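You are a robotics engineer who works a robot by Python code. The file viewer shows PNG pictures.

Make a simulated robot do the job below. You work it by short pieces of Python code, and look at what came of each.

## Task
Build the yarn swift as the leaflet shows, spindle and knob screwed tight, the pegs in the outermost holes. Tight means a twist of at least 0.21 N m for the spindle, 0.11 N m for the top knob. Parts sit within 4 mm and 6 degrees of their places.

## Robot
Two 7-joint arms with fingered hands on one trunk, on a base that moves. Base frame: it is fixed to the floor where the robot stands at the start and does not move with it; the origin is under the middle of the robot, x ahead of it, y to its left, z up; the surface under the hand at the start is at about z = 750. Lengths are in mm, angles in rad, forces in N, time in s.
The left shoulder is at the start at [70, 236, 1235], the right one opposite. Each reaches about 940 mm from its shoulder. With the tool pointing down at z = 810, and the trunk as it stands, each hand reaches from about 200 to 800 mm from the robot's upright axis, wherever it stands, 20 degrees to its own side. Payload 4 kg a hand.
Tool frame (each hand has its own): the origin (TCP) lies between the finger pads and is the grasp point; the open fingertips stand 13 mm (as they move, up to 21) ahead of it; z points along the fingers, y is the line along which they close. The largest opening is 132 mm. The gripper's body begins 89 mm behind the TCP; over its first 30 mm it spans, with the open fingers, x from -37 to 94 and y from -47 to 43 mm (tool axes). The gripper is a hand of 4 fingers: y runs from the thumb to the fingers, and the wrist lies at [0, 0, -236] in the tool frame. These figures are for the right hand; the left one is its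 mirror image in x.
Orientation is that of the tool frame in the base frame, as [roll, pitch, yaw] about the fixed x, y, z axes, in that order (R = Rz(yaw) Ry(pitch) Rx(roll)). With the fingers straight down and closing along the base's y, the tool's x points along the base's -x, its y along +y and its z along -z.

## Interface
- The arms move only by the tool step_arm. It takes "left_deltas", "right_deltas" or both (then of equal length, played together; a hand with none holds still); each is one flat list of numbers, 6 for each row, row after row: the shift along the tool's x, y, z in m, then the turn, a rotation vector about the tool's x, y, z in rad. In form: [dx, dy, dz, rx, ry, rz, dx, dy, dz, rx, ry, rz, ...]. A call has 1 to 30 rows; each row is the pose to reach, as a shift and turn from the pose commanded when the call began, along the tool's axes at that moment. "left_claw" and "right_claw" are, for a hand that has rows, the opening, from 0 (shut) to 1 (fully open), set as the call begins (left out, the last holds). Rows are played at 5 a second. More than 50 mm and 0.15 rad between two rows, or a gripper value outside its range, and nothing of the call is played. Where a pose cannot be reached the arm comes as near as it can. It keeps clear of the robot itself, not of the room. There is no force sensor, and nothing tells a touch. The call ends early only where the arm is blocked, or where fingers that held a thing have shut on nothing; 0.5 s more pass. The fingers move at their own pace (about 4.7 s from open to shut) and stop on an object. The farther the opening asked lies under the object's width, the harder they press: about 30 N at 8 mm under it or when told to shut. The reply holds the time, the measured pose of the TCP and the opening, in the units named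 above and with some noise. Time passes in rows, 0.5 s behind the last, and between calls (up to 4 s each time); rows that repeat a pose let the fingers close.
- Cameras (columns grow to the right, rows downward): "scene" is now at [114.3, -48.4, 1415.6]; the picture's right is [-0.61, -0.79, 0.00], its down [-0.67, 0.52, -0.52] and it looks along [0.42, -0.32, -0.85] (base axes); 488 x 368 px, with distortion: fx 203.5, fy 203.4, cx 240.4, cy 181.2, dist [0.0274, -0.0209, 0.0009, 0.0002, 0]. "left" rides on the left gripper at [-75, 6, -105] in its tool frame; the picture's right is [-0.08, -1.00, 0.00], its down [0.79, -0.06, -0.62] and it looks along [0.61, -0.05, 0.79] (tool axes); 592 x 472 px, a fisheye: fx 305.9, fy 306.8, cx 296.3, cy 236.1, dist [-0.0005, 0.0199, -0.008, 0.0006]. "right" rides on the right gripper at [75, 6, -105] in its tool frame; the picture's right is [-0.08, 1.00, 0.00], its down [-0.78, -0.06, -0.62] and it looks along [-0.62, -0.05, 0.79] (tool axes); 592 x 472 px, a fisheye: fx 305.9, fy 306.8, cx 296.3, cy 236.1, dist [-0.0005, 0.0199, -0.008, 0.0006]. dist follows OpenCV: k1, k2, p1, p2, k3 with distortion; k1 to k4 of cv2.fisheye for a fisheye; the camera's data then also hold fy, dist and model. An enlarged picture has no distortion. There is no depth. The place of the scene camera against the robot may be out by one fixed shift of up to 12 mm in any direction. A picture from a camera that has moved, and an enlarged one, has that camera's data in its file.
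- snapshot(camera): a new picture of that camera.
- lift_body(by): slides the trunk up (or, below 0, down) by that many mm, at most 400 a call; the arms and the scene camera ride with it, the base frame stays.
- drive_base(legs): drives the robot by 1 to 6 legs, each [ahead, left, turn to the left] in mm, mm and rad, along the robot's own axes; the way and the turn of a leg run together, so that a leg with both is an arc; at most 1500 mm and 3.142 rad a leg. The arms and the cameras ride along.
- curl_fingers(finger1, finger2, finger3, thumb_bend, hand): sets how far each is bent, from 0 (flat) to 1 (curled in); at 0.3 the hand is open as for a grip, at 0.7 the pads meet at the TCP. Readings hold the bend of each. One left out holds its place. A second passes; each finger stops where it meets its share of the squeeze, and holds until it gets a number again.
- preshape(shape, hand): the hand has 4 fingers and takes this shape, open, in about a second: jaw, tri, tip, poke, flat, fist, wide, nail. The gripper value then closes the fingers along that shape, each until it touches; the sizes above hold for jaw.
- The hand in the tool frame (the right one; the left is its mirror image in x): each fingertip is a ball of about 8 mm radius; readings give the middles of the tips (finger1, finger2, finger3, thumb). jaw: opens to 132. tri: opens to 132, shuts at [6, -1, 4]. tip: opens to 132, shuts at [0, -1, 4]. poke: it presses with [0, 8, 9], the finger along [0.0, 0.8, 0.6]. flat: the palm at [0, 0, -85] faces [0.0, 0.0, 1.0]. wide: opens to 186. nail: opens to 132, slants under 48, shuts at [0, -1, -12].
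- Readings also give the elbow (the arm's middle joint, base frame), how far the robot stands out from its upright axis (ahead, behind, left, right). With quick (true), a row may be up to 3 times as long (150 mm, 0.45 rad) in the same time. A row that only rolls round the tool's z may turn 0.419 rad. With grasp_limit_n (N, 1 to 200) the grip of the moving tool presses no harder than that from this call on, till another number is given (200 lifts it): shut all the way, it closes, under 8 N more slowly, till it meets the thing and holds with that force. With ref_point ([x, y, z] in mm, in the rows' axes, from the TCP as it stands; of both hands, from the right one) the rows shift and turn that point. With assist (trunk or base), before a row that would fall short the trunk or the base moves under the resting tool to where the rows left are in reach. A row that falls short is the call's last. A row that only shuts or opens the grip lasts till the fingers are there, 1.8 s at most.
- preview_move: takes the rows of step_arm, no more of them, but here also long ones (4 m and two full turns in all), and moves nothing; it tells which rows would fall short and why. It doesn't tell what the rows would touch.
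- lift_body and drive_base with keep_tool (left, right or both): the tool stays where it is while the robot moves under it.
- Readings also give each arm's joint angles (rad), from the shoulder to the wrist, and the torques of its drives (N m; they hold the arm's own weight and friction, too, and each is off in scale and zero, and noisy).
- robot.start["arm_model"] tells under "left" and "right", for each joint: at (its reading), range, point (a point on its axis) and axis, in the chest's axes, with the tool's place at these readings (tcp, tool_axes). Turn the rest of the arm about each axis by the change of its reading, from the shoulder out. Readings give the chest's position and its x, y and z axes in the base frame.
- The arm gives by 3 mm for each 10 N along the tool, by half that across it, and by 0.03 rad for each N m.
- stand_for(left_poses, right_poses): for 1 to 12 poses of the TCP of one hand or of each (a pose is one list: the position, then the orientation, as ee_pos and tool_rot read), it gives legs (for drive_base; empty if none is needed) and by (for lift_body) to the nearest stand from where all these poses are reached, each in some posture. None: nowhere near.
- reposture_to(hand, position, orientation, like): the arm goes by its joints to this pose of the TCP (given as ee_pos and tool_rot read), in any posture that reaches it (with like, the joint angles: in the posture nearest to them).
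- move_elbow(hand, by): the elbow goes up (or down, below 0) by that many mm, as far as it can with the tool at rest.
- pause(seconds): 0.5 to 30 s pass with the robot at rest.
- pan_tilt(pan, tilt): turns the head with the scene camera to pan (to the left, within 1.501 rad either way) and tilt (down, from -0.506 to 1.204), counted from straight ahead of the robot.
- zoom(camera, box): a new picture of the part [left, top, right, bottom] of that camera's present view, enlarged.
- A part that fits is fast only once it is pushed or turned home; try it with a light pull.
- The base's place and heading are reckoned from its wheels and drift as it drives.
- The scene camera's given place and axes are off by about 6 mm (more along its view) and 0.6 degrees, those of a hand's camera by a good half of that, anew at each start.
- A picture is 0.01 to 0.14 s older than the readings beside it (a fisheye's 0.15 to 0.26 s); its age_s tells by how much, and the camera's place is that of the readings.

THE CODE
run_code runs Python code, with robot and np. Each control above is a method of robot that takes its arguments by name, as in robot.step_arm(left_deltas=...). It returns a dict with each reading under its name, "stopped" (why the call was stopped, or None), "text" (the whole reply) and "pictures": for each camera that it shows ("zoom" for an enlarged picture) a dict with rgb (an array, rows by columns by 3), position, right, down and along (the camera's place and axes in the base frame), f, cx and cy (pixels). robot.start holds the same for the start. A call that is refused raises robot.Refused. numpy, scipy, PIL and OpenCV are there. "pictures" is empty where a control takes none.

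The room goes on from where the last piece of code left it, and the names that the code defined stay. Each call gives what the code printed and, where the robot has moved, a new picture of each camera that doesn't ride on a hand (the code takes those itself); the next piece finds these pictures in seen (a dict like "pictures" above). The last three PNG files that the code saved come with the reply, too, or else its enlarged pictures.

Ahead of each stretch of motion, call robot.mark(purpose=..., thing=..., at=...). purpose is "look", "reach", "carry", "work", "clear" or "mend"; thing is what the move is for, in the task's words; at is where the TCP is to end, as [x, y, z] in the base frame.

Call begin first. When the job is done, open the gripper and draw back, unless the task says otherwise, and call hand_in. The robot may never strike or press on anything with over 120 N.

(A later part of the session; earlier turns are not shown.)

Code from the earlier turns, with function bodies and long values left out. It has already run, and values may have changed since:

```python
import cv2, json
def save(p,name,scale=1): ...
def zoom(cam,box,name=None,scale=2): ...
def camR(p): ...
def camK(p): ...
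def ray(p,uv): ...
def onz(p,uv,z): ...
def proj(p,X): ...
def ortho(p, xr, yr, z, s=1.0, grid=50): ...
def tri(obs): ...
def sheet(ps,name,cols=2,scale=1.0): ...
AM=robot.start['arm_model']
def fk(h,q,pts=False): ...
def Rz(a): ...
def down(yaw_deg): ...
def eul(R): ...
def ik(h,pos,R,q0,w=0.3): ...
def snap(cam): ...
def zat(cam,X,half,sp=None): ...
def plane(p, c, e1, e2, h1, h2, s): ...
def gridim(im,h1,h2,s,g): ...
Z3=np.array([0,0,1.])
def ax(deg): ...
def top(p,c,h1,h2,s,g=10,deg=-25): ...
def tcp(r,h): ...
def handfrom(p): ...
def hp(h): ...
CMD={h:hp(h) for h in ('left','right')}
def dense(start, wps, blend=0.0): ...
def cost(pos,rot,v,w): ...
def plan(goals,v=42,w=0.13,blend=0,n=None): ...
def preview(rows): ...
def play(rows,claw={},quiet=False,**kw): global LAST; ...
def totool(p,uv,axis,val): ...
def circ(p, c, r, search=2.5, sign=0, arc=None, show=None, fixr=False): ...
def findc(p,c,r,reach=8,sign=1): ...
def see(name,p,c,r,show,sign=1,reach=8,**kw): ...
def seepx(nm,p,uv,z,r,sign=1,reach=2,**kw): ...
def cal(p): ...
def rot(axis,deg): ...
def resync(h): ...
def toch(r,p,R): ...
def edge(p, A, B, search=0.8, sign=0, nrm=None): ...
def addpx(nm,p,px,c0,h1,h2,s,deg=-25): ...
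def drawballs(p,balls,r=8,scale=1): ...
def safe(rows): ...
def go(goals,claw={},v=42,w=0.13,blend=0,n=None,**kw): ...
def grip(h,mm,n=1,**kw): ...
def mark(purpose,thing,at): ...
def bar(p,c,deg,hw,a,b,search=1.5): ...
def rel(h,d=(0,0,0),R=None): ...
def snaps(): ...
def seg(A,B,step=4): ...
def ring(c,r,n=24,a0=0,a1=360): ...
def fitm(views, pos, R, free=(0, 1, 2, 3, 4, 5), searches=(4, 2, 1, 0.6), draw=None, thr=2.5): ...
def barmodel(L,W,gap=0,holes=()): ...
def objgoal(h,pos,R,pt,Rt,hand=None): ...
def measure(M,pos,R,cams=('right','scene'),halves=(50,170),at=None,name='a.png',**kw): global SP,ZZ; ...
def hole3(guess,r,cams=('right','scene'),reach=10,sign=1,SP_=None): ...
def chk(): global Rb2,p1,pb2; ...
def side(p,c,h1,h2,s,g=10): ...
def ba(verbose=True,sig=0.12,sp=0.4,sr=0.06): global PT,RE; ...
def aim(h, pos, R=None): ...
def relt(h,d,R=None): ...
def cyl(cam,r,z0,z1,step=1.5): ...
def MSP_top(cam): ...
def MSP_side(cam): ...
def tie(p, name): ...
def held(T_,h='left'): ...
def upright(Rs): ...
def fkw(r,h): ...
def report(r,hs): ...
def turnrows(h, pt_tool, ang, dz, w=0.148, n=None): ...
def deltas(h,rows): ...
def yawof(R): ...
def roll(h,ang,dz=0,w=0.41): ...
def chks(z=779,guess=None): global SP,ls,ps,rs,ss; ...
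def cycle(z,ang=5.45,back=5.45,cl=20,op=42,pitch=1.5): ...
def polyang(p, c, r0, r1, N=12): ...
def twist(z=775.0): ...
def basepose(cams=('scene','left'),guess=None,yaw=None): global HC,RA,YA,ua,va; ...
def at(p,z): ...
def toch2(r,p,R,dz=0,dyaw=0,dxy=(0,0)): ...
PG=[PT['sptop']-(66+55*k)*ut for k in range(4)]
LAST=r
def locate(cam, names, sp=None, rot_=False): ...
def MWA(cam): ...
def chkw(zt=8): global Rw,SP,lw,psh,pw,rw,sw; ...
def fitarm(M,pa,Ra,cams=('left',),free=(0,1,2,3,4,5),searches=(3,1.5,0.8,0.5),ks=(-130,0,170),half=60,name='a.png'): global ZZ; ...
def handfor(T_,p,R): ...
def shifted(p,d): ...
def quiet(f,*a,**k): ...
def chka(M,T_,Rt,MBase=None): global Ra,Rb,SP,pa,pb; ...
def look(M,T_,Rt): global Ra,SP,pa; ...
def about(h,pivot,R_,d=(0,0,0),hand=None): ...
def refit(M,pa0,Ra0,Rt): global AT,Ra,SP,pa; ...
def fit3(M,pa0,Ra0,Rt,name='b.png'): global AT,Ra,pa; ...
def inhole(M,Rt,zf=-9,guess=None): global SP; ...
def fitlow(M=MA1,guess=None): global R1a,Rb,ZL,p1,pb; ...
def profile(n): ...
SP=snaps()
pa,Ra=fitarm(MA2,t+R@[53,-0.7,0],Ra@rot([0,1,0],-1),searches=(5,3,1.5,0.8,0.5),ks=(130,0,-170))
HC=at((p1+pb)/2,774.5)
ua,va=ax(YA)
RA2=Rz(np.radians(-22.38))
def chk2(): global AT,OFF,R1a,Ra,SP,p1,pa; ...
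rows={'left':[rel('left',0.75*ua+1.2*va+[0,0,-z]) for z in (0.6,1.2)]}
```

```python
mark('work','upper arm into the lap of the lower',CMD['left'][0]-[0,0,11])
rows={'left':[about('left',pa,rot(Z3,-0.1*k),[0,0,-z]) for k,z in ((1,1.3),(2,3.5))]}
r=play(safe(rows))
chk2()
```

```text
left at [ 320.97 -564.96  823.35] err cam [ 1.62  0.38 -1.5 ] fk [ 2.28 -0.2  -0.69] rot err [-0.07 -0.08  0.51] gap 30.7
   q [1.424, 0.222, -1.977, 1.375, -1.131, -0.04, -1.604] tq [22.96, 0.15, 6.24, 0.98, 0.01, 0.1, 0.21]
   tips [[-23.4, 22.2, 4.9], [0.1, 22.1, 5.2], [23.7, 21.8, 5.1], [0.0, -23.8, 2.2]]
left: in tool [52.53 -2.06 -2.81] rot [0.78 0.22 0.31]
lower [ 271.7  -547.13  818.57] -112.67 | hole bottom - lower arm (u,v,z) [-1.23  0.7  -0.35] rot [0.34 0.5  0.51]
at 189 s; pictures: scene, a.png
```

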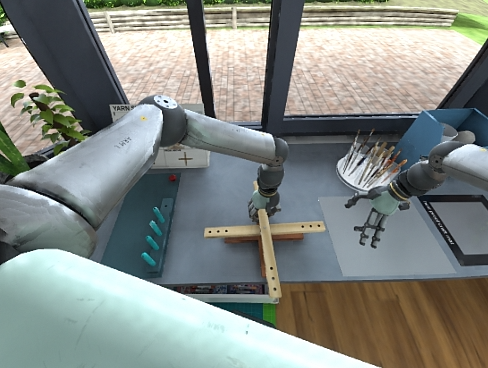

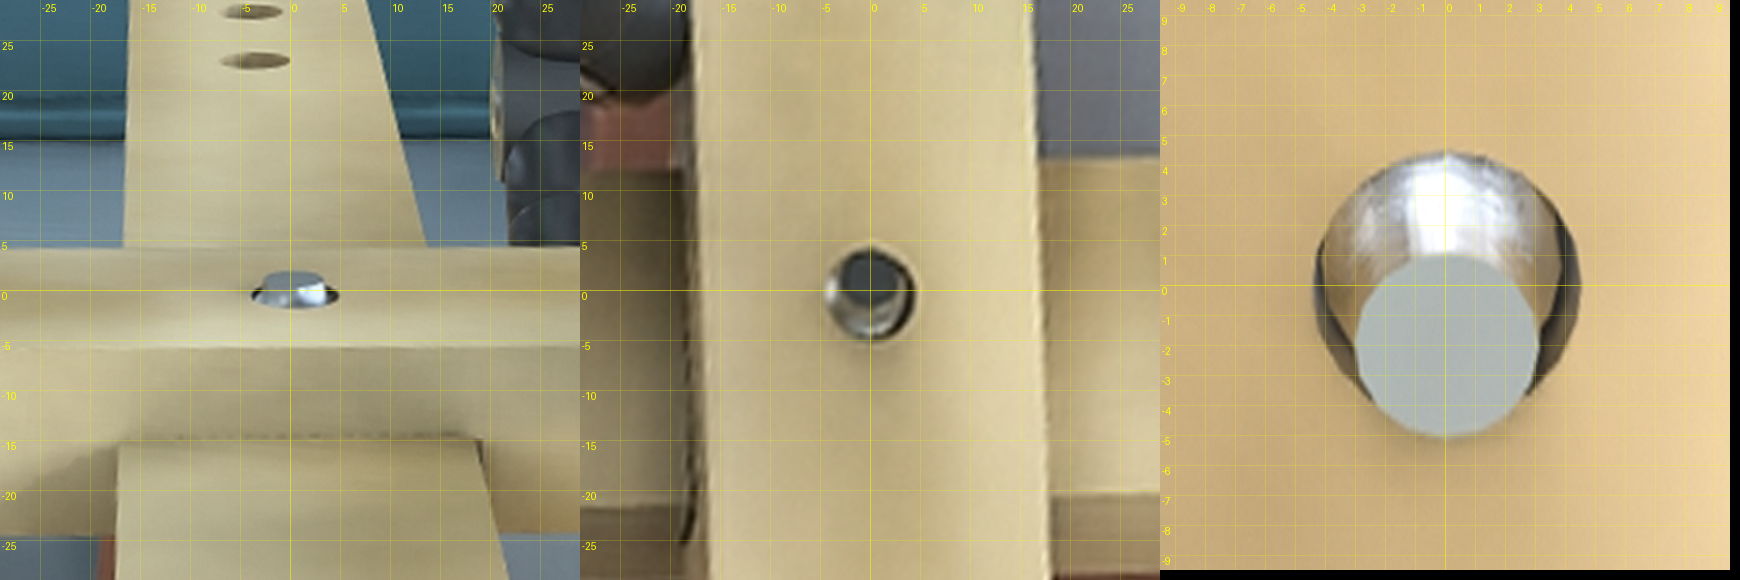

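```python
rows={'left':[about('left',pa,rot(Z3,-0.5*s),-1.0*s*va) for s in (0.5,1)]}
r=play(safe(rows))
chk2()
```

```text
left at [ 319.38 -566.79  823.1 ] err cam [ 0.59 -0.11 -1.75] fk [ 1.72  0.62 -1.44] rot err [-0.03 -0.14  0.14] gap 30.6
   q [1.424, 0.213, -1.981, 1.368, -1.133, -0.037, -1.618] tq [24.09, -0.76, 6.4, 0.68, 0.45, 0.21, 0.24]
   tips [[-23.4, 22.2, 4.9], [0.1, 22.1, 5.2], [23.7, 21.8, 5.1], [0.0, -23.8, 2.2]]
left: in tool [52.5  -2.06 -2.77] rot [ 0.75  0.19 -0.58]
lower [ 271.86 -546.45  818.57] -112.66 | hole bottom - lower arm (u,v,z) [-1.09 -0.18 -0.58] rot [ 0.51  0.3  -0.65]
at 190 s; pictures: scene, a.png
```

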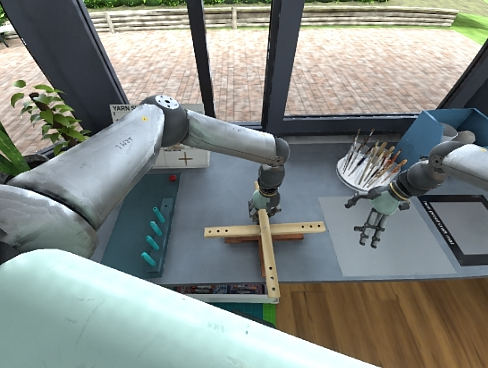

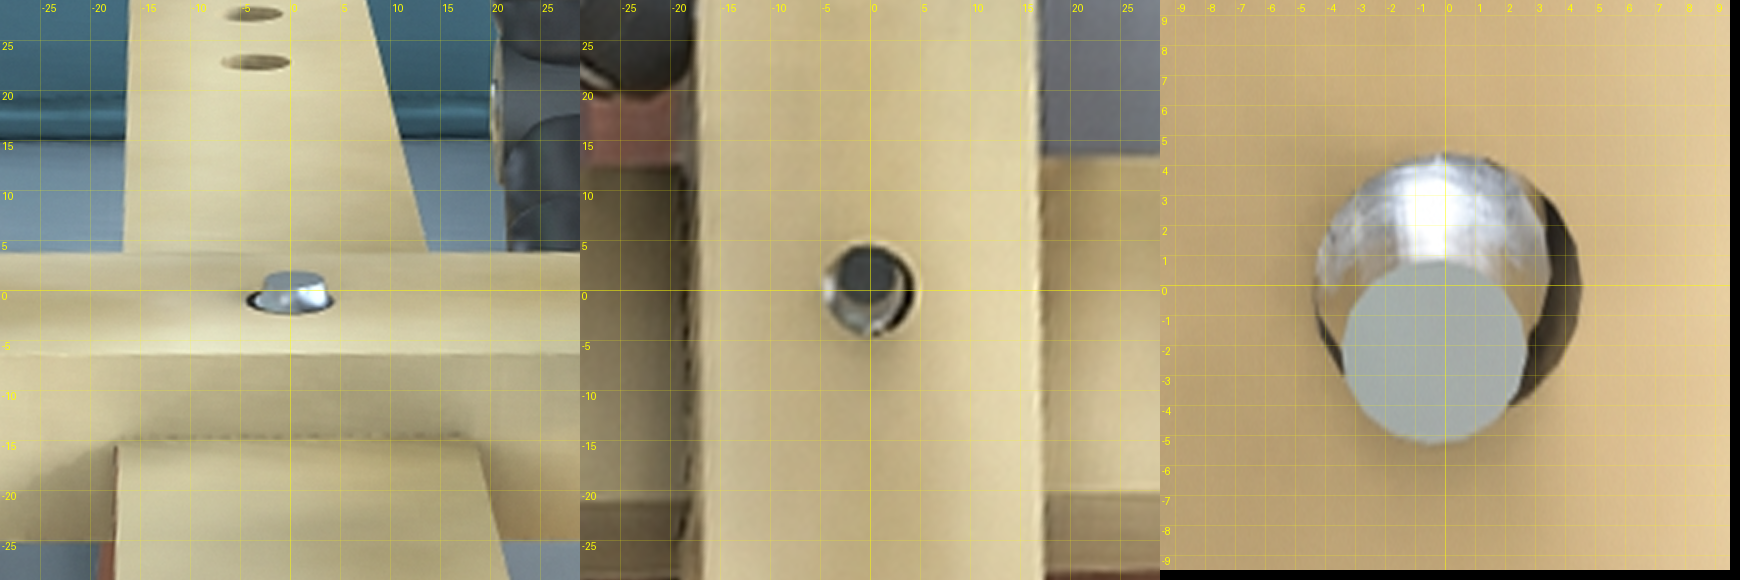

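```python
rows={'left':[about('left',pa,rot(Z3,0.35),0.4*ua+0.3*va+[0,0,-z]) for z in (0.8,2.5)]}
r=play(safe(rows))
chk2()
```

```text
left at [ 321.06 -565.86  821.92] err cam [ 1.66  0.41 -0.43] fk [ 2.8   0.92 -0.78] rot err [0.21 0.27 0.19] gap 30.6
   q [1.421, 0.213, -1.983, 1.356, -1.131, -0.028, -1.621] tq [23.65, 0.55, 6.4, 1.04, 0.19, 0.0, 0.14]
   tips [[-23.4, 22.2, 4.9], [0.1, 22.1, 5.2], [23.7, 21.8, 5.1], [0.0, -23.8, 2.2]]
left: in tool [52.61 -1.86 -3.12] rot [ 0.61  0.92 -0.33]
lower [ 272.16 -546.69  818.36] -112.79 | hole bottom - lower arm (u,v,z) [-0.28 -0.1  -2.35] rot [0.54 0.87 0.03]
at 191 s; pictures: scene, a.png
```

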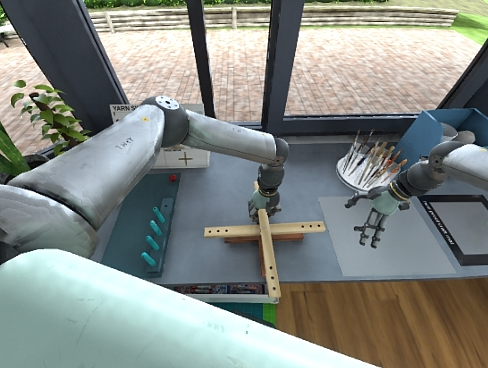

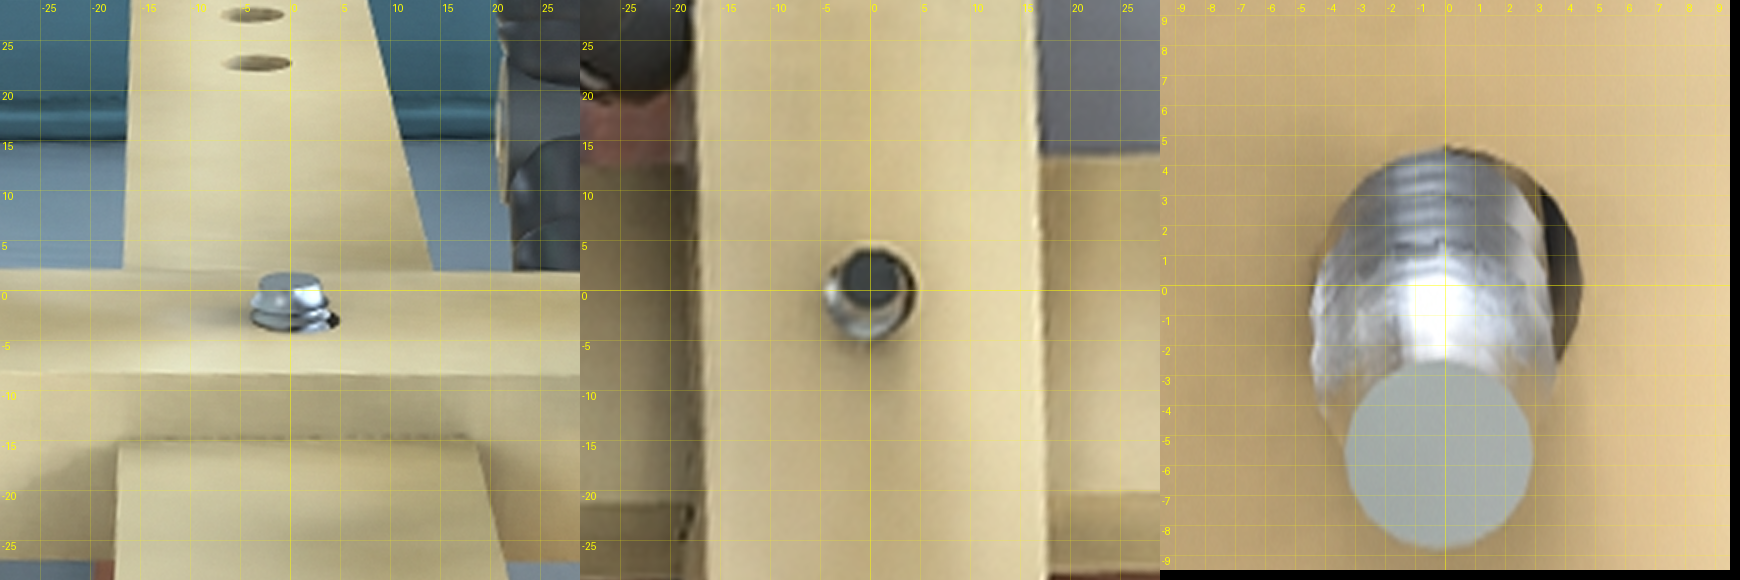

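```python
rows={'left':[about('left',pa,rot(va,-0.9)@rot(ua,-0.3),-0.4*ua+0.4*va+[0,0,-z]) for z in (1.2,3.2,5.2,6.8)]}
r=play(safe(rows))
chk2()
```

```text
left at [ 321.31 -566.22  814.43] err cam [ 2.09 -0.44 -1.94] fk [ 1.05  0.81 -1.68] rot err [ 0.28 -0.26  0.14] gap 30.9
   q [1.41, 0.211, -1.99, 1.365, -1.117, -0.059, -1.613] tq [21.99, -1.19, 5.77, 0.35, 0.07, 0.01, 0.08]
   tips [[-23.4, 22.2, 4.9], [0.1, 22.1, 5.2], [23.6, 20.1, 4.9], [0.0, -23.8, 2.2]]
left: in tool [52.46 -2.28 -2.97] rot [ 0.46 -0.45 -0.08]
lower [ 272.45 -546.08  818.91] -112.52 | hole bottom - lower arm (u,v,z) [ 0.11 -0.08 -9.07] rot [0.45 0.1  0.09]
at 192 s; pictures: scene, a.png
```

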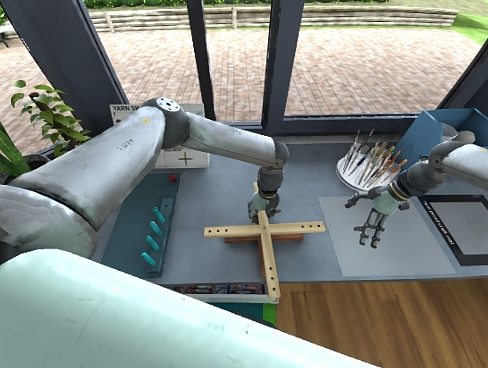

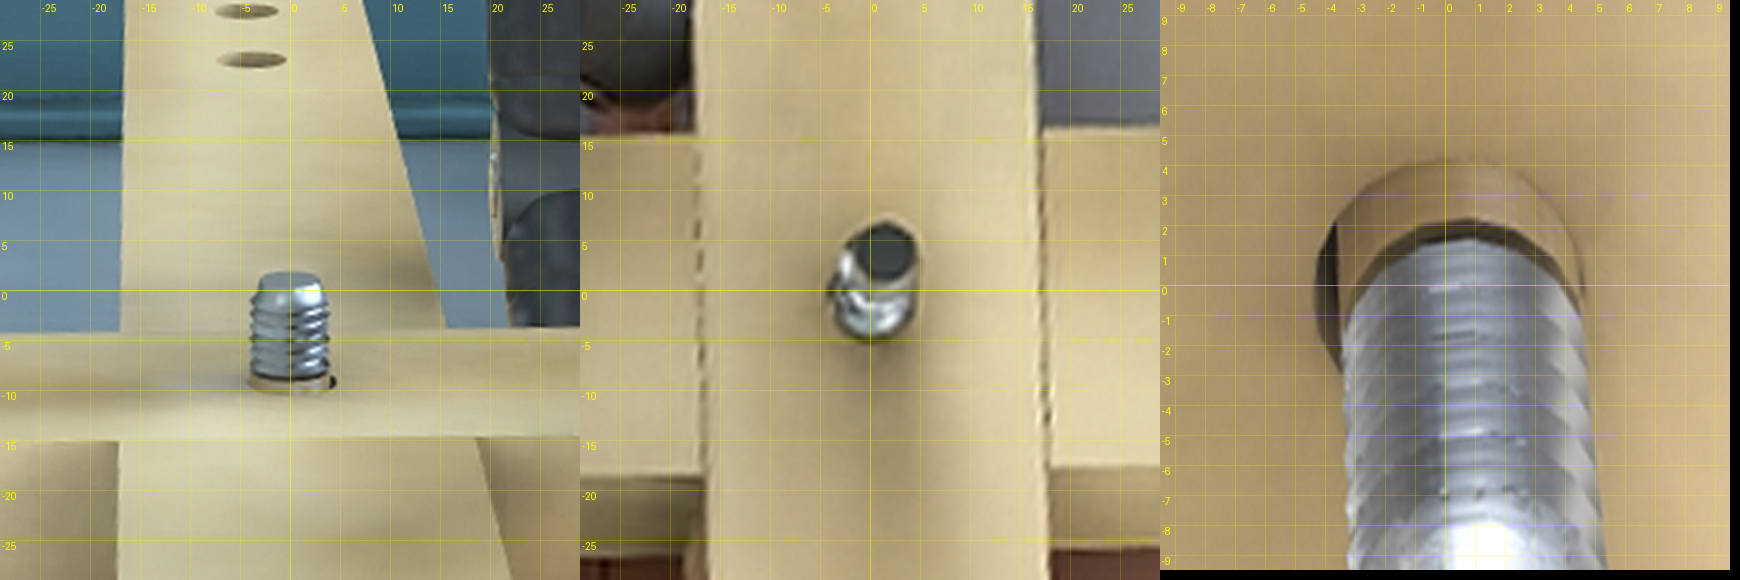

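```python
KN=np.array([712,-308,770.])
rk=zat('right',KN,40,SP['right']);sk=zat('scene',KN,40,SP['scene'])
def redc(p):
    a=np.asarray(p['rgb']).astype(float);m=(a[...,0]>1.6*a[...,1])&(a[...,0]>1.5*a[...,2])&(a[...,0]>35)
    n,lab,st,ce=cv2.connectedComponentsWithStats(m.astype(np.uint8));k=1+st[1:,4].argmax();return (st[k,0]+st[k,2]/2,st[k,1]+st[k,3]/2)
KN,e=tri([(cal(rk),redc(rk)),(cal(sk),redc(sk))]);print(KN,e)
sheet([side(rk,KN,29,29,10,5),top(cal(sk),KN,29,29,10,5),sk],'a.png',cols=3)
for dz in (0,-40,-80,-120):
    q,e=ik('left',*toch2(LAST,at(KN,773),down(20),dz),np.array([1.5,0.6,-2.2,0.8,-0.9,0.6,-1.6]));print(dz,q,e)
```

```text
[ 708.06 -301.68  768.42] [0.4, 0.4]
0 [ 1.18  0.43 -2.57  0.21 -0.61  0.88 -1.57] 2.237271581486177
-40 [ 1.37  0.53 -2.48  0.49 -0.76  0.72 -1.67] 0.0011369990728432788
-80 [ 1.48  0.61 -2.41  0.63 -0.88  0.63 -1.75] 0.00041550711670852324
-120 [ 1.59  0.65 -2.4   0.74 -0.96  0.59 -1.78] 0.00014814026348458647
at 192 s; pictures: a.png
```

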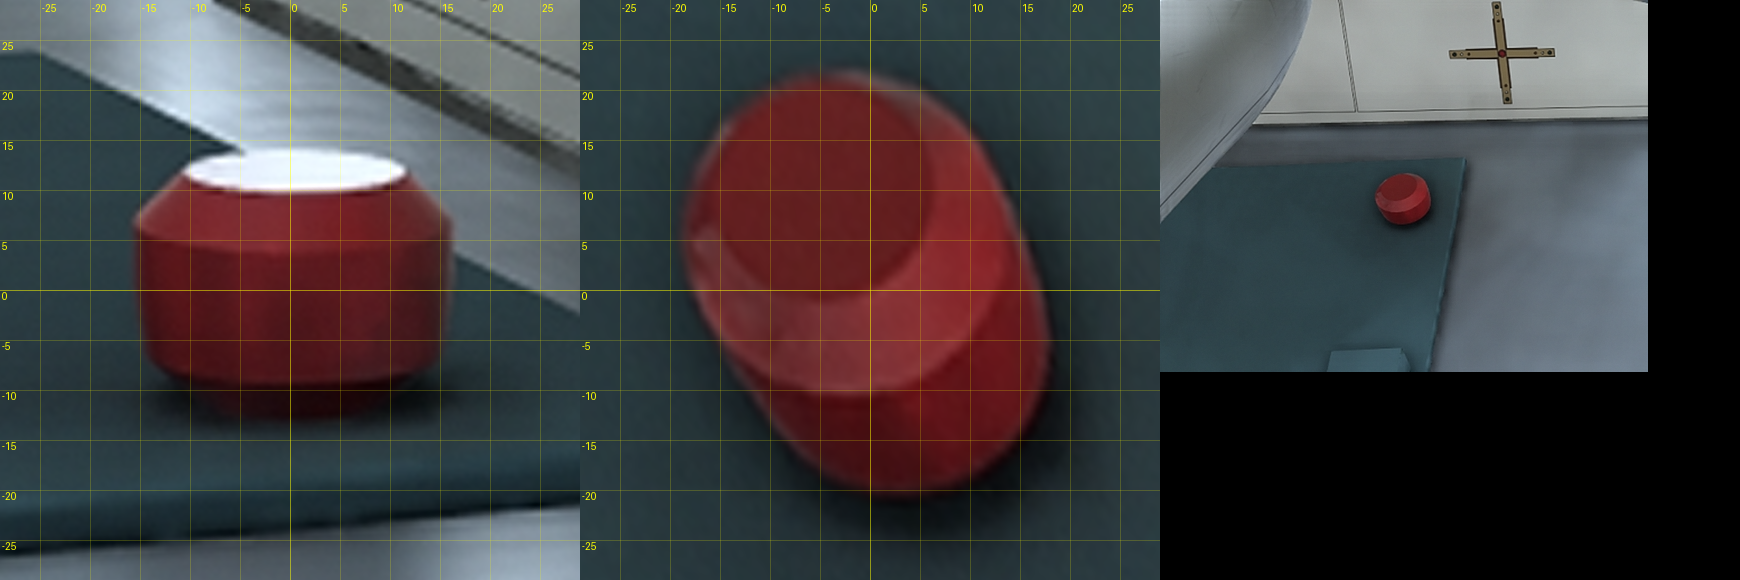

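```python
import inspect
SP=snaps()
sheet([SP['left'],SP['right']],'a.png')
sheet([SP['scene']],'b.png',cols=1,scale=2.5)
print(LAST['text'])
```

```text
clock: 191.6
left_ee_pos: [321.7, -564.8, 813.4]
left_tool_rot: [3.114, -0.002, 2.743]
left_finger_gap: 30.9
left_shape: jaw
left_bend: [0.62, 0.62, 0.62, 0.6]
left_fingertips: [[-23.4, 22.2, 4.9], [0.1, 22.1, 5.2], [23.6, 20.1, 4.9], [0.0, -23.8, 2.2]]
left_joint angles: [1.41, 0.211, -1.99, 1.365, -1.117, -0.059, -1.613]
left_joint torques: [21.99, -1.19, 5.77, 0.35, 0.07, 0.01, 0.08]
left_elbow: [393.1, -325.7, 1254.2]
right_ee_pos: [153.8, -820.1, 880.7]
right_tool_rot: [-3.139, 0.437, -2.017]
right_finger_gap: 70.1
right_shape: tip
right_bend: [0.0, 0.49, 0.02, 0.48]
right_fingertips: [[23.2, 102.6, -11.5], [1.5, 41.9, 6.2], [-23.0, 100.4, -11.5], [0.5, -43.7, 4.0]]
right_joint angles: [1.503, 0.682, -1.988, 1.23, -0.99, 0.511, -1.258]
right_joint torques: [20.13, 0.95, 5.59, -0.6, 0.33, 0.42, 0.01]
right_elbow: [-130.4, -811.4, 1289.4]
left joints allow a turn about the tool's z of: [1.745, -4.712]
trunk travel left (down, up): [-805.0, 135.0]
robot x, y, heading: [-92.0, -253.2, -0.759]
stands out: [660.0, 288.0, 353.0, 520.0]
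chest position: [-102.4, -258.0, 1324.7]
chest axes: [[0.728, -0.6855, 0.0013], [0.6855, 0.728, 0.0062], [-0.0052, -0.0037, 1.0]]
head pan, tilt: [0.302, 0.901]
at 192 s; pictures: a.png, b.png
```

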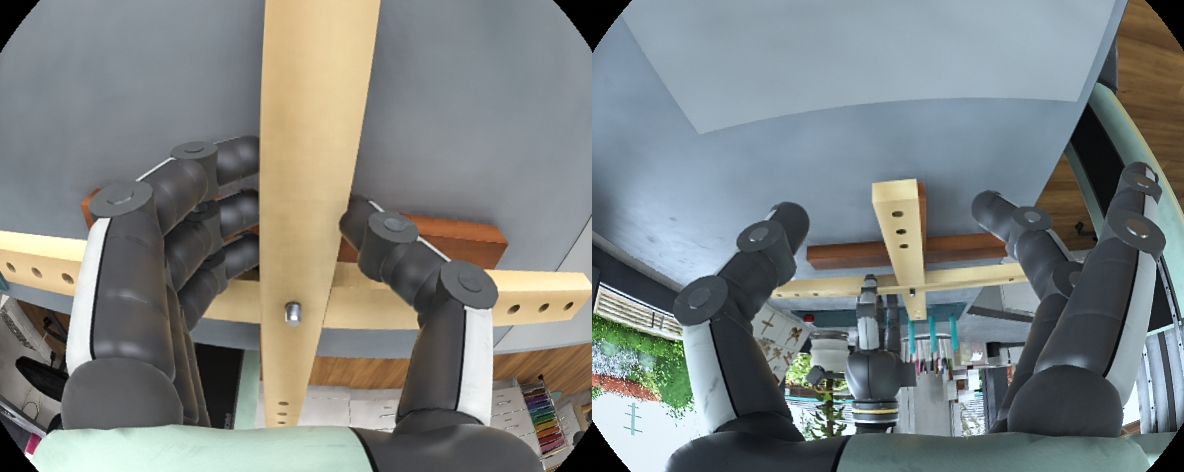

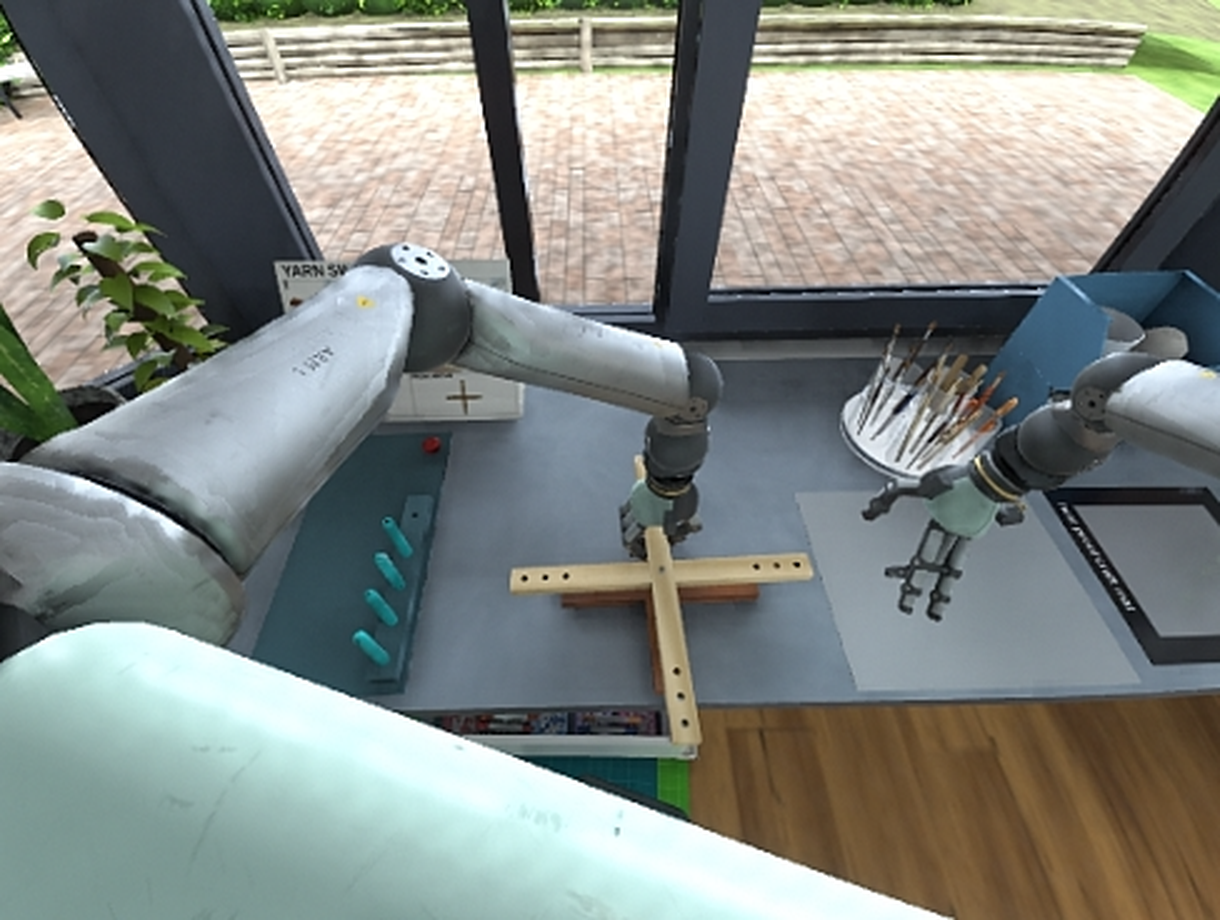

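```python
print(KN,PG)
print(AM['left']['range'])
q0=np.array(LAST['left_joint angles'])
H4={'far':HC+200*RA2[:,0],'near':HC-200*RA2[:,0],'left':HC+200*RA2[:,1],'right':HC-200*RA2[:,1]}
print(H4)
for dz in (0,-25,-40,-60):
    print('dz',dz)
    for nm,p,y in [('knob',at(KN,775),30),('knob',at(KN,775),60),('ctr',at(HC,838),-25),('peg0',at(PG[0],820),-23),('peg3',at(PG[3],820),-23),('peg3up',at(PG[3],900),-23)]+[(k,at(v,858),-23) for k,v in H4.items()]+[('near up',at(H4['near'],900),-23)]:
        q,e=ik('left',*toch2(LAST,p,down(y),dz),q0);print('  ',nm,y,np.round(q,2),round(e,1))
a=zat('scene',KN,60,SP['scene']);b=zat('left',at(HC,825),25,SP['left']);c=zat('right',at(HC,825),25,SP['right']);d=zat('scene',at(PG[1],820),130,SP['scene'])
sheet([a,b,c,d],'a.png')
```

```text
[ 708.06 -301.68  768.42] [array([ 499.02, -213.1 ,  833.85]), array([ 448.54, -191.25,  833.85]), array([ 398.06, -169.41,  833.85]), array([ 347.59, -147.57,  833.85])]
[[-1.15192, 2.96706], [-0.40143, 2.56563], [-2.56563, 2.56563], [0.03491, 2.51327], [-1.46608, 1.46608], [-2.00713, 2.00713], [-3.00197, 3.00197]]
{'far': array([ 456.65, -622.45,  774.5 ]), 'near': array([  86.77, -470.15,  774.5 ]), 'left': array([ 347.86, -361.36,  774.5 ]), 'right': array([ 195.56, -731.24,  774.5 ])}
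dz 0
   knob 30 [ 1.18  0.43 -2.57  0.22 -0.62  0.88 -1.4 ] 1.7
   knob 60 [ 1.18  0.43 -2.57  0.22 -0.62  0.88 -0.88] 1.7
   ctr -25 [ 1.44  0.25 -1.96  1.6  -1.15 -0.14 -1.48] 0.0
   peg0 -23 [ 1.5   1.23 -2.14  1.76 -0.94 -0.13 -2.29] 0.0
   peg3 -23 [ 1.32  1.49 -2.14  2.23 -0.88 -0.47 -2.22] 0.0
   peg3up -23 [ 1.42  1.63 -1.94  2.41 -1.2  -0.36 -2.08] 0.0
   far -23 [ 1.49  0.05 -2.17  0.77 -1.07  0.36 -1.96] 0.0
   near -23 [ 1.38  0.02 -1.95  2.01 -1.3  -0.33 -0.81] 0.0
   left -23 [ 1.52  0.82 -2.07  2.05 -1.1  -0.26 -1.62] 0.0
   right -23 [ 1.32 -0.4  -1.78  0.56 -1.31 -0.02 -1.81] 2.8
   near up -23 [ 1.47  0.02 -1.89  2.09 -1.33 -0.24 -0.73] 0.0
dz -25
   knob 30 [ 1.32  0.5  -2.51  0.43 -0.71  0.76 -1.46] 0.0
   knob 60 [ 1.3   0.49 -2.48  0.38 -0.74  0.77 -0.98] 0.0
   ctr -25 [ 1.48  0.27 -1.93  1.64 -1.19 -0.11 -1.45] 0.0
   peg0 -23 [ 1.53  1.27 -2.09  1.81 -1.02 -0.13 -2.28] 0.0
   peg3 -23 [ 1.35  1.54 -2.07  2.29 -0.98 -0.45 -2.18] 0.0
   peg3up -23 [ 1.46  1.66 -1.87  2.46 -1.29 -0.3  -2.04] 0.0
   far -23 [ 1.53  0.08 -2.12  0.83 -1.12  0.34 -1.96] 0.0
   near -23 [ 1.44  0.02 -1.91  2.06 -1.32 -0.28 -0.76] 0.0
   left -23 [ 1.57  0.84 -2.04  2.1  -1.15 -0.23 -1.58] 0.0
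   right -23 [ 1.47 -0.4  -2.03  0.72 -1.21  0.25 -1.6 ] 0.0
   near up -23 [ 1.53  0.02 -1.85  2.13 -1.35 -0.18 -0.69] 0.0
dz -40
   knob 30 [ 1.35  0.53 -2.44  0.46 -0.8   0.71 -1.54] 0.0
   knob 60 [ 1.33  0.52 -2.4   0.41 -0.85  0.71 -1.08] 0.0
   ctr -25 [ 1.5   0.27 -1.92  1.67 -1.21 -0.1  -1.43] 0.0
   peg0 -23 [ 1.55  1.29 -2.06  1.83 -1.07 -0.13 -2.28] 0.0
   peg3 -23 [ 1.37  1.57 -2.04  2.32 -1.04 -0.43 -2.15] 0.0
   peg3up -23 [ 1.49  1.67 -1.83  2.48 -1.35 -0.26 -2.01] 0.0
   far -23 [ 1.56  0.1  -2.1   0.86 -1.15  0.33 -1.96] 0.0
   near -23 [ 1.47  0.02 -1.89  2.09 -1.33 -0.25 -0.74] 0.0
   left -23 [ 1.6   0.85 -2.03  2.13 -1.18 -0.2  -1.56] 0.0
   right -23 [ 1.5  -0.38 -2.    0.76 -1.24  0.24 -1.59] 0.0
   near up -23 [ 1.56  0.03 -1.82  2.16 -1.36 -0.15 -0.67] 0.0
dz -60
   knob 30 [ 1.4   0.57 -2.35  0.51 -0.91  0.64 -1.63] 0.0
   knob 60 [ 1.37  0.55 -2.29  0.44 -0.97  0.63 -1.18] 0.0
   ctr -25 [ 1.54  0.28 -1.9   1.7  -1.24 -0.07 -1.41] 0.0
   peg0 -23 [ 1.57  1.32 -2.03  1.87 -1.14 -0.12 -2.27] 0.0
   peg3 -23 [ 1.39  1.6  -1.99  2.36 -1.12 -0.4  -2.12] 0.0
   peg3up -23 [ 1.86  1.71 -2.09  2.51 -1.47 -0.2  -1.98] 1.1
   far -23 [ 1.59  0.12 -2.07  0.89 -1.18  0.33 -1.95] 0.0
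   near -23 [ 1.51  0.02 -1.86  2.12 -1.35 -0.2  -0.7 ] 0.0
   left -23 [ 1.64  0.87 -2.    2.16 -1.22 -0.17 -1.54] 0.0
   right -23 [ 1.54 -0.37 -1.96  0.8  -1.27  0.24 -1.58] 0.0
   near up -23 [ 1.61  0.03 -1.78  2.19 -1.37 -0.09 -0.65] 0.0
at 192 s; pictures: a.png
```

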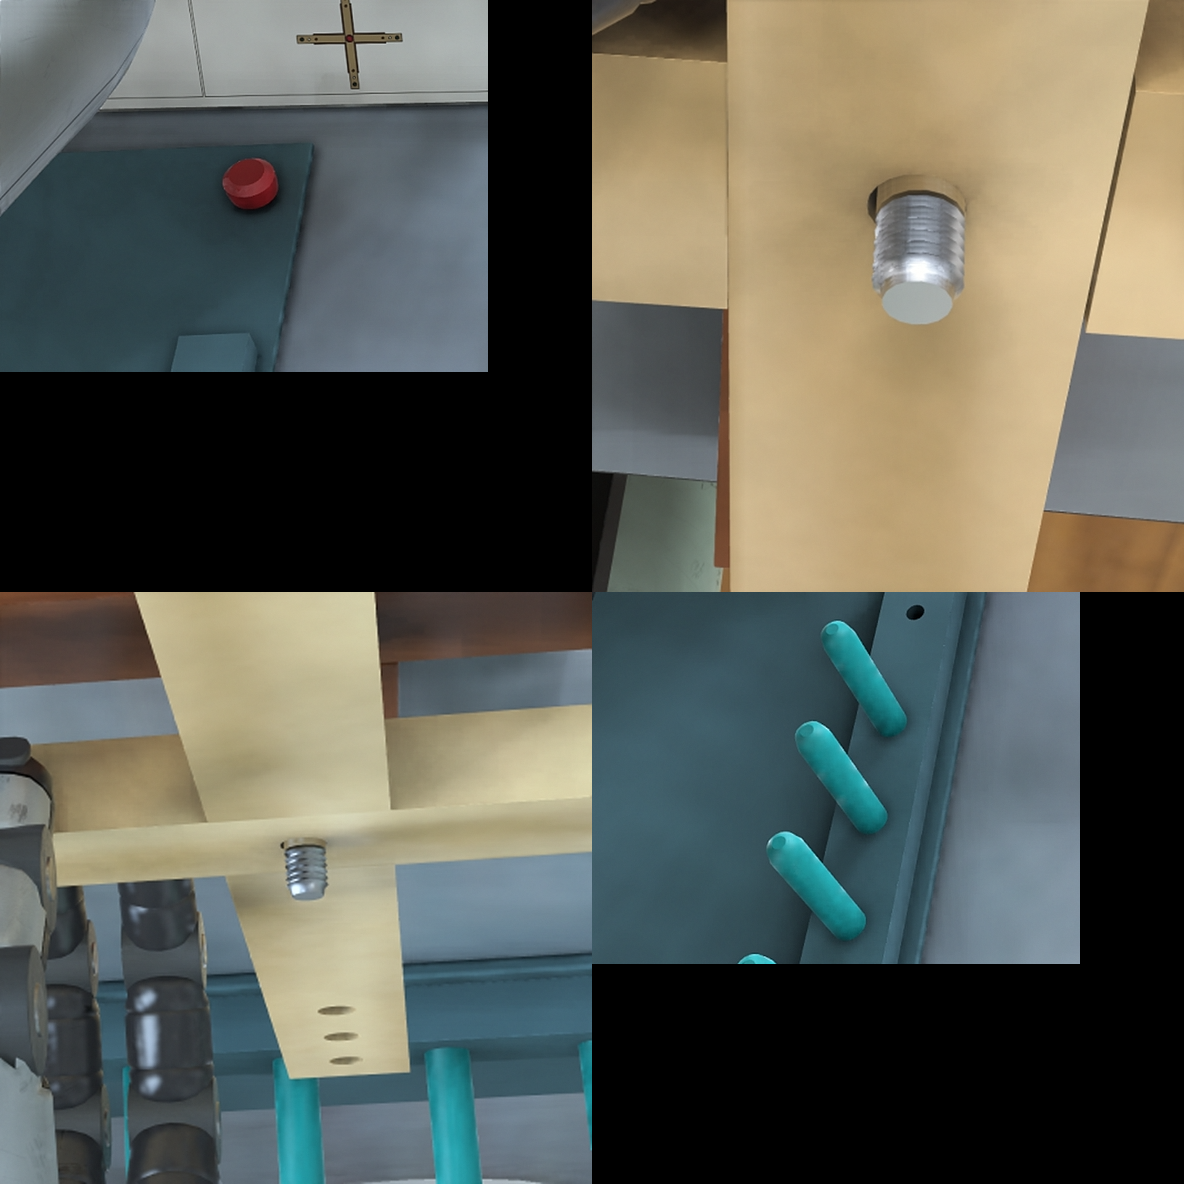

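```python
sh=[]
q=cal(b);c1,r1,e=circ(q,onz(q,(325,302),829.3),3,1.0,0,show=sh);print(c1,r1,e)
qc=cal(c)
X,e=tri([(q,proj(q,c1)),(qc,(308,302))]);print(X,e);SH=X.copy()
print(hp('left')[0],CMD['left'][0])
YK=50
hov=at(KN,868)
p0,R0_=CMD['left']
rows=plan({'left':[(p0+[0,0,62],R0_),(at((p0+hov)/2,885),down(14)),(hov,down(YK))]},v=44,w=0.14,blend=25)
rows['left']=[CMD['left']]*3+rows['left']
for p,R in rows['left']: print(p,round(yawof(R),1))
preview(rows)
```

```text
[ 273.79 -549.11  829.3 ] 2.948549270771246 0.021934709349201276
[ 271.84 -548.16  828.67] [0.8, 0.8]
[ 321.31 -566.22  814.43] [ 319.23 -565.78  816.37]
[ 319.23 -565.78  816.37] -23.0
[ 319.23 -565.78  816.37] -23.0
[ 319.23 -565.78  816.37] -23.0
[ 319.23 -565.78  831.36] -23.0
[ 320.31 -565.04  863.37] -23.0
[ 348.56 -545.85  879.37] -17.4
[ 383.99 -521.79  880.58] -10.7
[ 419.41 -497.73  881.78] -3.9
[ 454.83 -473.68  882.99] 2.8
[ 490.25 -449.62  884.2 ] 9.5
[ 525.68 -425.56  883.83] 16.2
[ 561.03 -401.55  880.86] 22.8
[ 596.37 -377.54  877.77] 29.3
[ 631.72 -353.53  874.68] 35.9
[ 667.06 -329.53  871.59] 42.4
[ 693.57 -311.52  869.27] 47.3
[ 705.94 -303.12  868.19] 49.6
[ 708.06 -301.68  868.  ] 50.0
every row is in reach
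left fingertips at the last pose, as now bent (base frame): [[707.0, -267.0, 861.0], [692.0, -285.0, 861.0], [678.0, -303.0, 861.0], [728.0, -314.0, 863.0]]
at 192 s; pictures: scene
```

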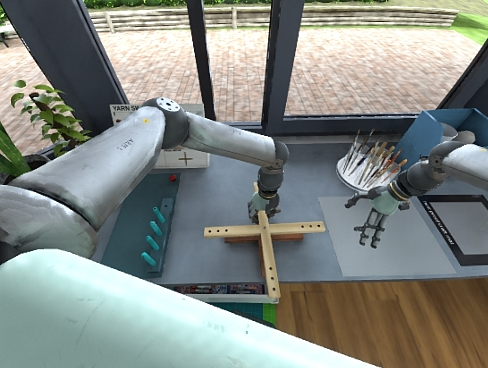

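```python
mark('clear','upper arm',p0+[0,0,50])
rr=rows['left']
play({'left':rr[:3]},{'left':54})
SP=snaps();sheet([SP['left']],'a.png',cols=1,scale=1.5)
```

```text
left at [ 321.14 -566.2   814.11] err cam [ 1.91 -0.42 -2.26] fk [ 1.86  1.22 -1.72] rot err [ 0.34 -0.21  0.13] gap 53.7
   q [1.41, 0.211, -1.99, 1.363, -1.119, -0.058, -1.613] tq [23.61, -0.66, 5.77, 0.35, -0.03, 0.06, 0.15]
   tips [[-23.6, 34.2, 5.9], [-0.1, 34.6, 4.6], [23.4, 35.1, 4.8], [0.1, -37.4, 4.0]]
at 193 s; pictures: scene, a.png
```

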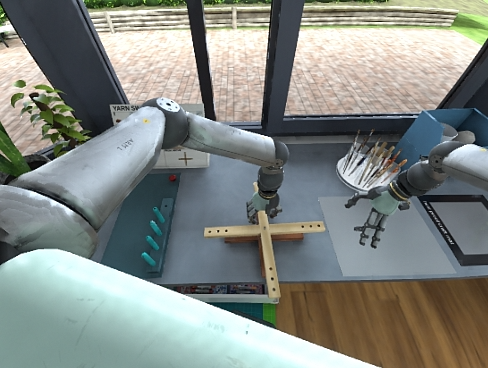

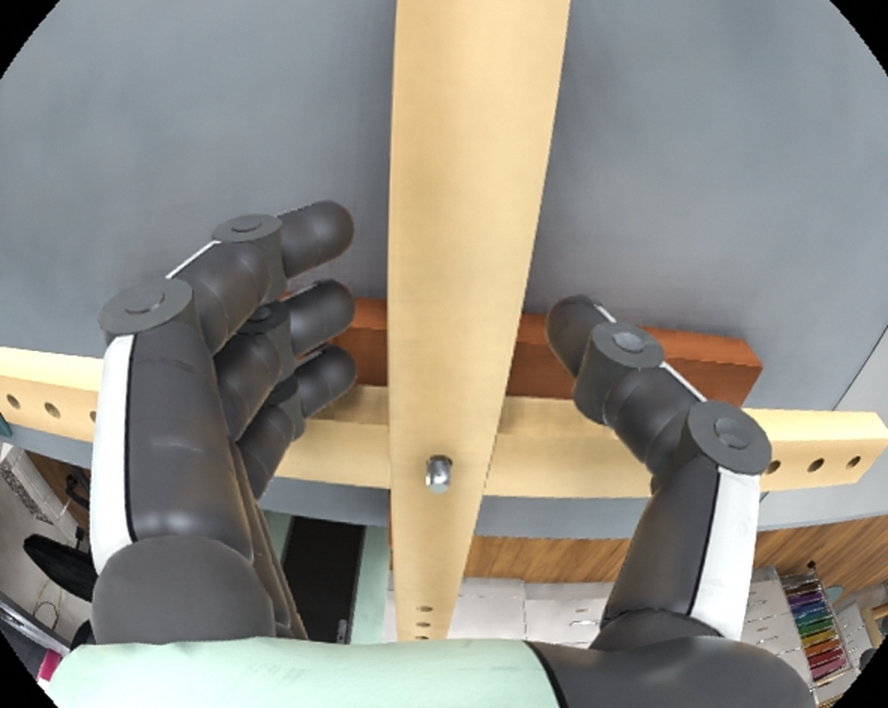

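```python
mark('reach','top knob',at(KN,775.5))
play(safe({'left':rr[3:]}))
z0=LAST['chest position'][2]
LAST=robot.lift_body(by=-40);print(LAST['stopped'],LAST['chest position'],z0,LAST['left_ee_pos'],LAST['right_ee_pos'])
for h in CMD: CMD[h]=(CMD[h][0]+[0,0,-40],CMD[h][1])
report(LAST,['left','right'])
SP=snaps();a=zat('left',KN,40,SP['left']);b=zat('scene',at(KN,800),70,SP['scene']);c=zat('right',at(KN,800),70,SP['right'])
sheet([SP['left'],a,b,c],'a.png')
```

```text
left at [ 708.97 -300.68  868.09] err cam [0.9  1.   0.09] fk [0.65 3.69 0.31] rot err [ 0.16 -0.05  0.44] gap 53.5
   q [1.398, 0.588, -2.082, 0.44, -1.147, 0.469, -1.515] tq [23.83, 2.98, 1.74, -4.89, 0.06, 0.03, 0.09]
   tips [[-23.6, 34.2, 5.9], [-0.1, 34.6, 4.6], [23.4, 35.1, 4.8], [0.1, -37.4, 4.0]]
None [-101.4, -255.1, 1284.7] 1327.2 [710.1, -300.5, 827.9] [152.9, -820.4, 840.9]
left at [ 709.1  -300.07  828.75] err cam [1.04 1.61 0.75] fk [1.13 3.61 0.79] rot err [0.15 0.02 0.39] gap 53.5
   q [1.424, 0.609, -2.121, 0.501, -1.122, 0.48, -1.468] tq [25.6, 1.53, 2.46, -5.01, -0.08, -0.01, 0.06]
   tips [[-23.6, 34.2, 5.9], [-0.1, 34.6, 4.6], [23.4, 35.1, 4.8], [0.1, -37.4, 4.0]]
right at [ 153.57 -819.25  839.14] err cam [ 1.28  1.4  -0.86] fk [1.83 2.88 2.29] rot err [-0.11  0.01  0.06] gap 70.1
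   q [1.504, 0.682, -1.991, 1.23, -0.988, 0.515, -1.258] tq [20.65, 1.2, 6.12, -0.05, 0.22, 0.5, 0.13]
   tips [[23.2, 102.6, -11.5], [1.5, 41.9, 6.2], [-23.0, 100.4, -11.5], [0.5, -43.7, 4.0]]
at 199 s; pictures: scene, a.png
```

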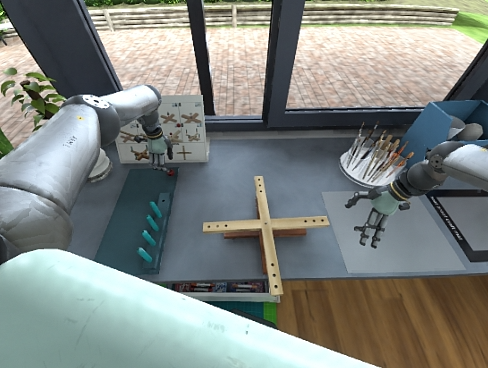

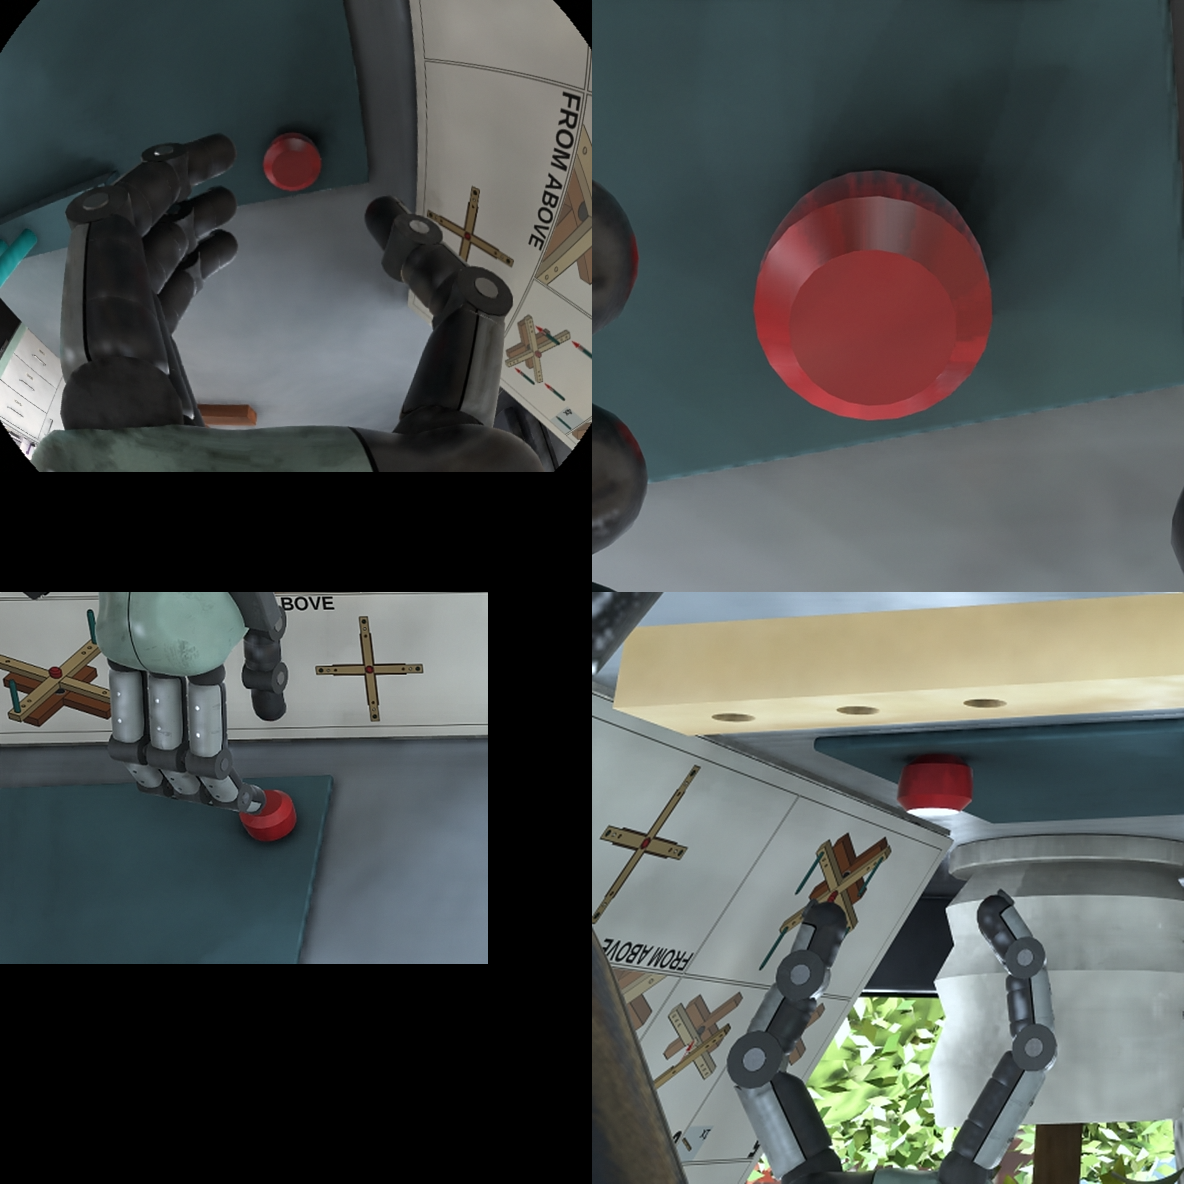

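```python
sh=[];q=cal(a)
c1,r1,e=circ(q,onz(q,(282,327),780.5),11,1.5,0,show=sh);print(c1,r1,e)
for z in (773,774,775,776):
    c2,r2,e=circ(q,at(c1,z),16.2,1.5,0);print(c2,r2,e)
c=zat('right',at(KN,790),35,SP['right'])
sheet([side(c,at(c1,790),38,38,12,2),top(q,c1,22,22,20,0)],'a.png')
t,R=handfrom(SP['left']);print(R.T@(c1-t))
```

```text
[ 706.65 -298.98  780.5 ] 11.035549231099393 0.023178470102738657
[ 705.96 -299.87  773.  ] 16.330831316913276 0.028156040467722576
[ 706.24 -299.51  774.  ] 16.22804237108319 0.04070214679915374
[ 706.51 -299.15  775.  ] 16.125104949846953 0.03496907163211205
[ 706.79 -298.79  776.  ] 16.022611972254033 0.035000248522599975
[ 0.81  2.5  48.26]
at 199 s; pictures: a.png
```

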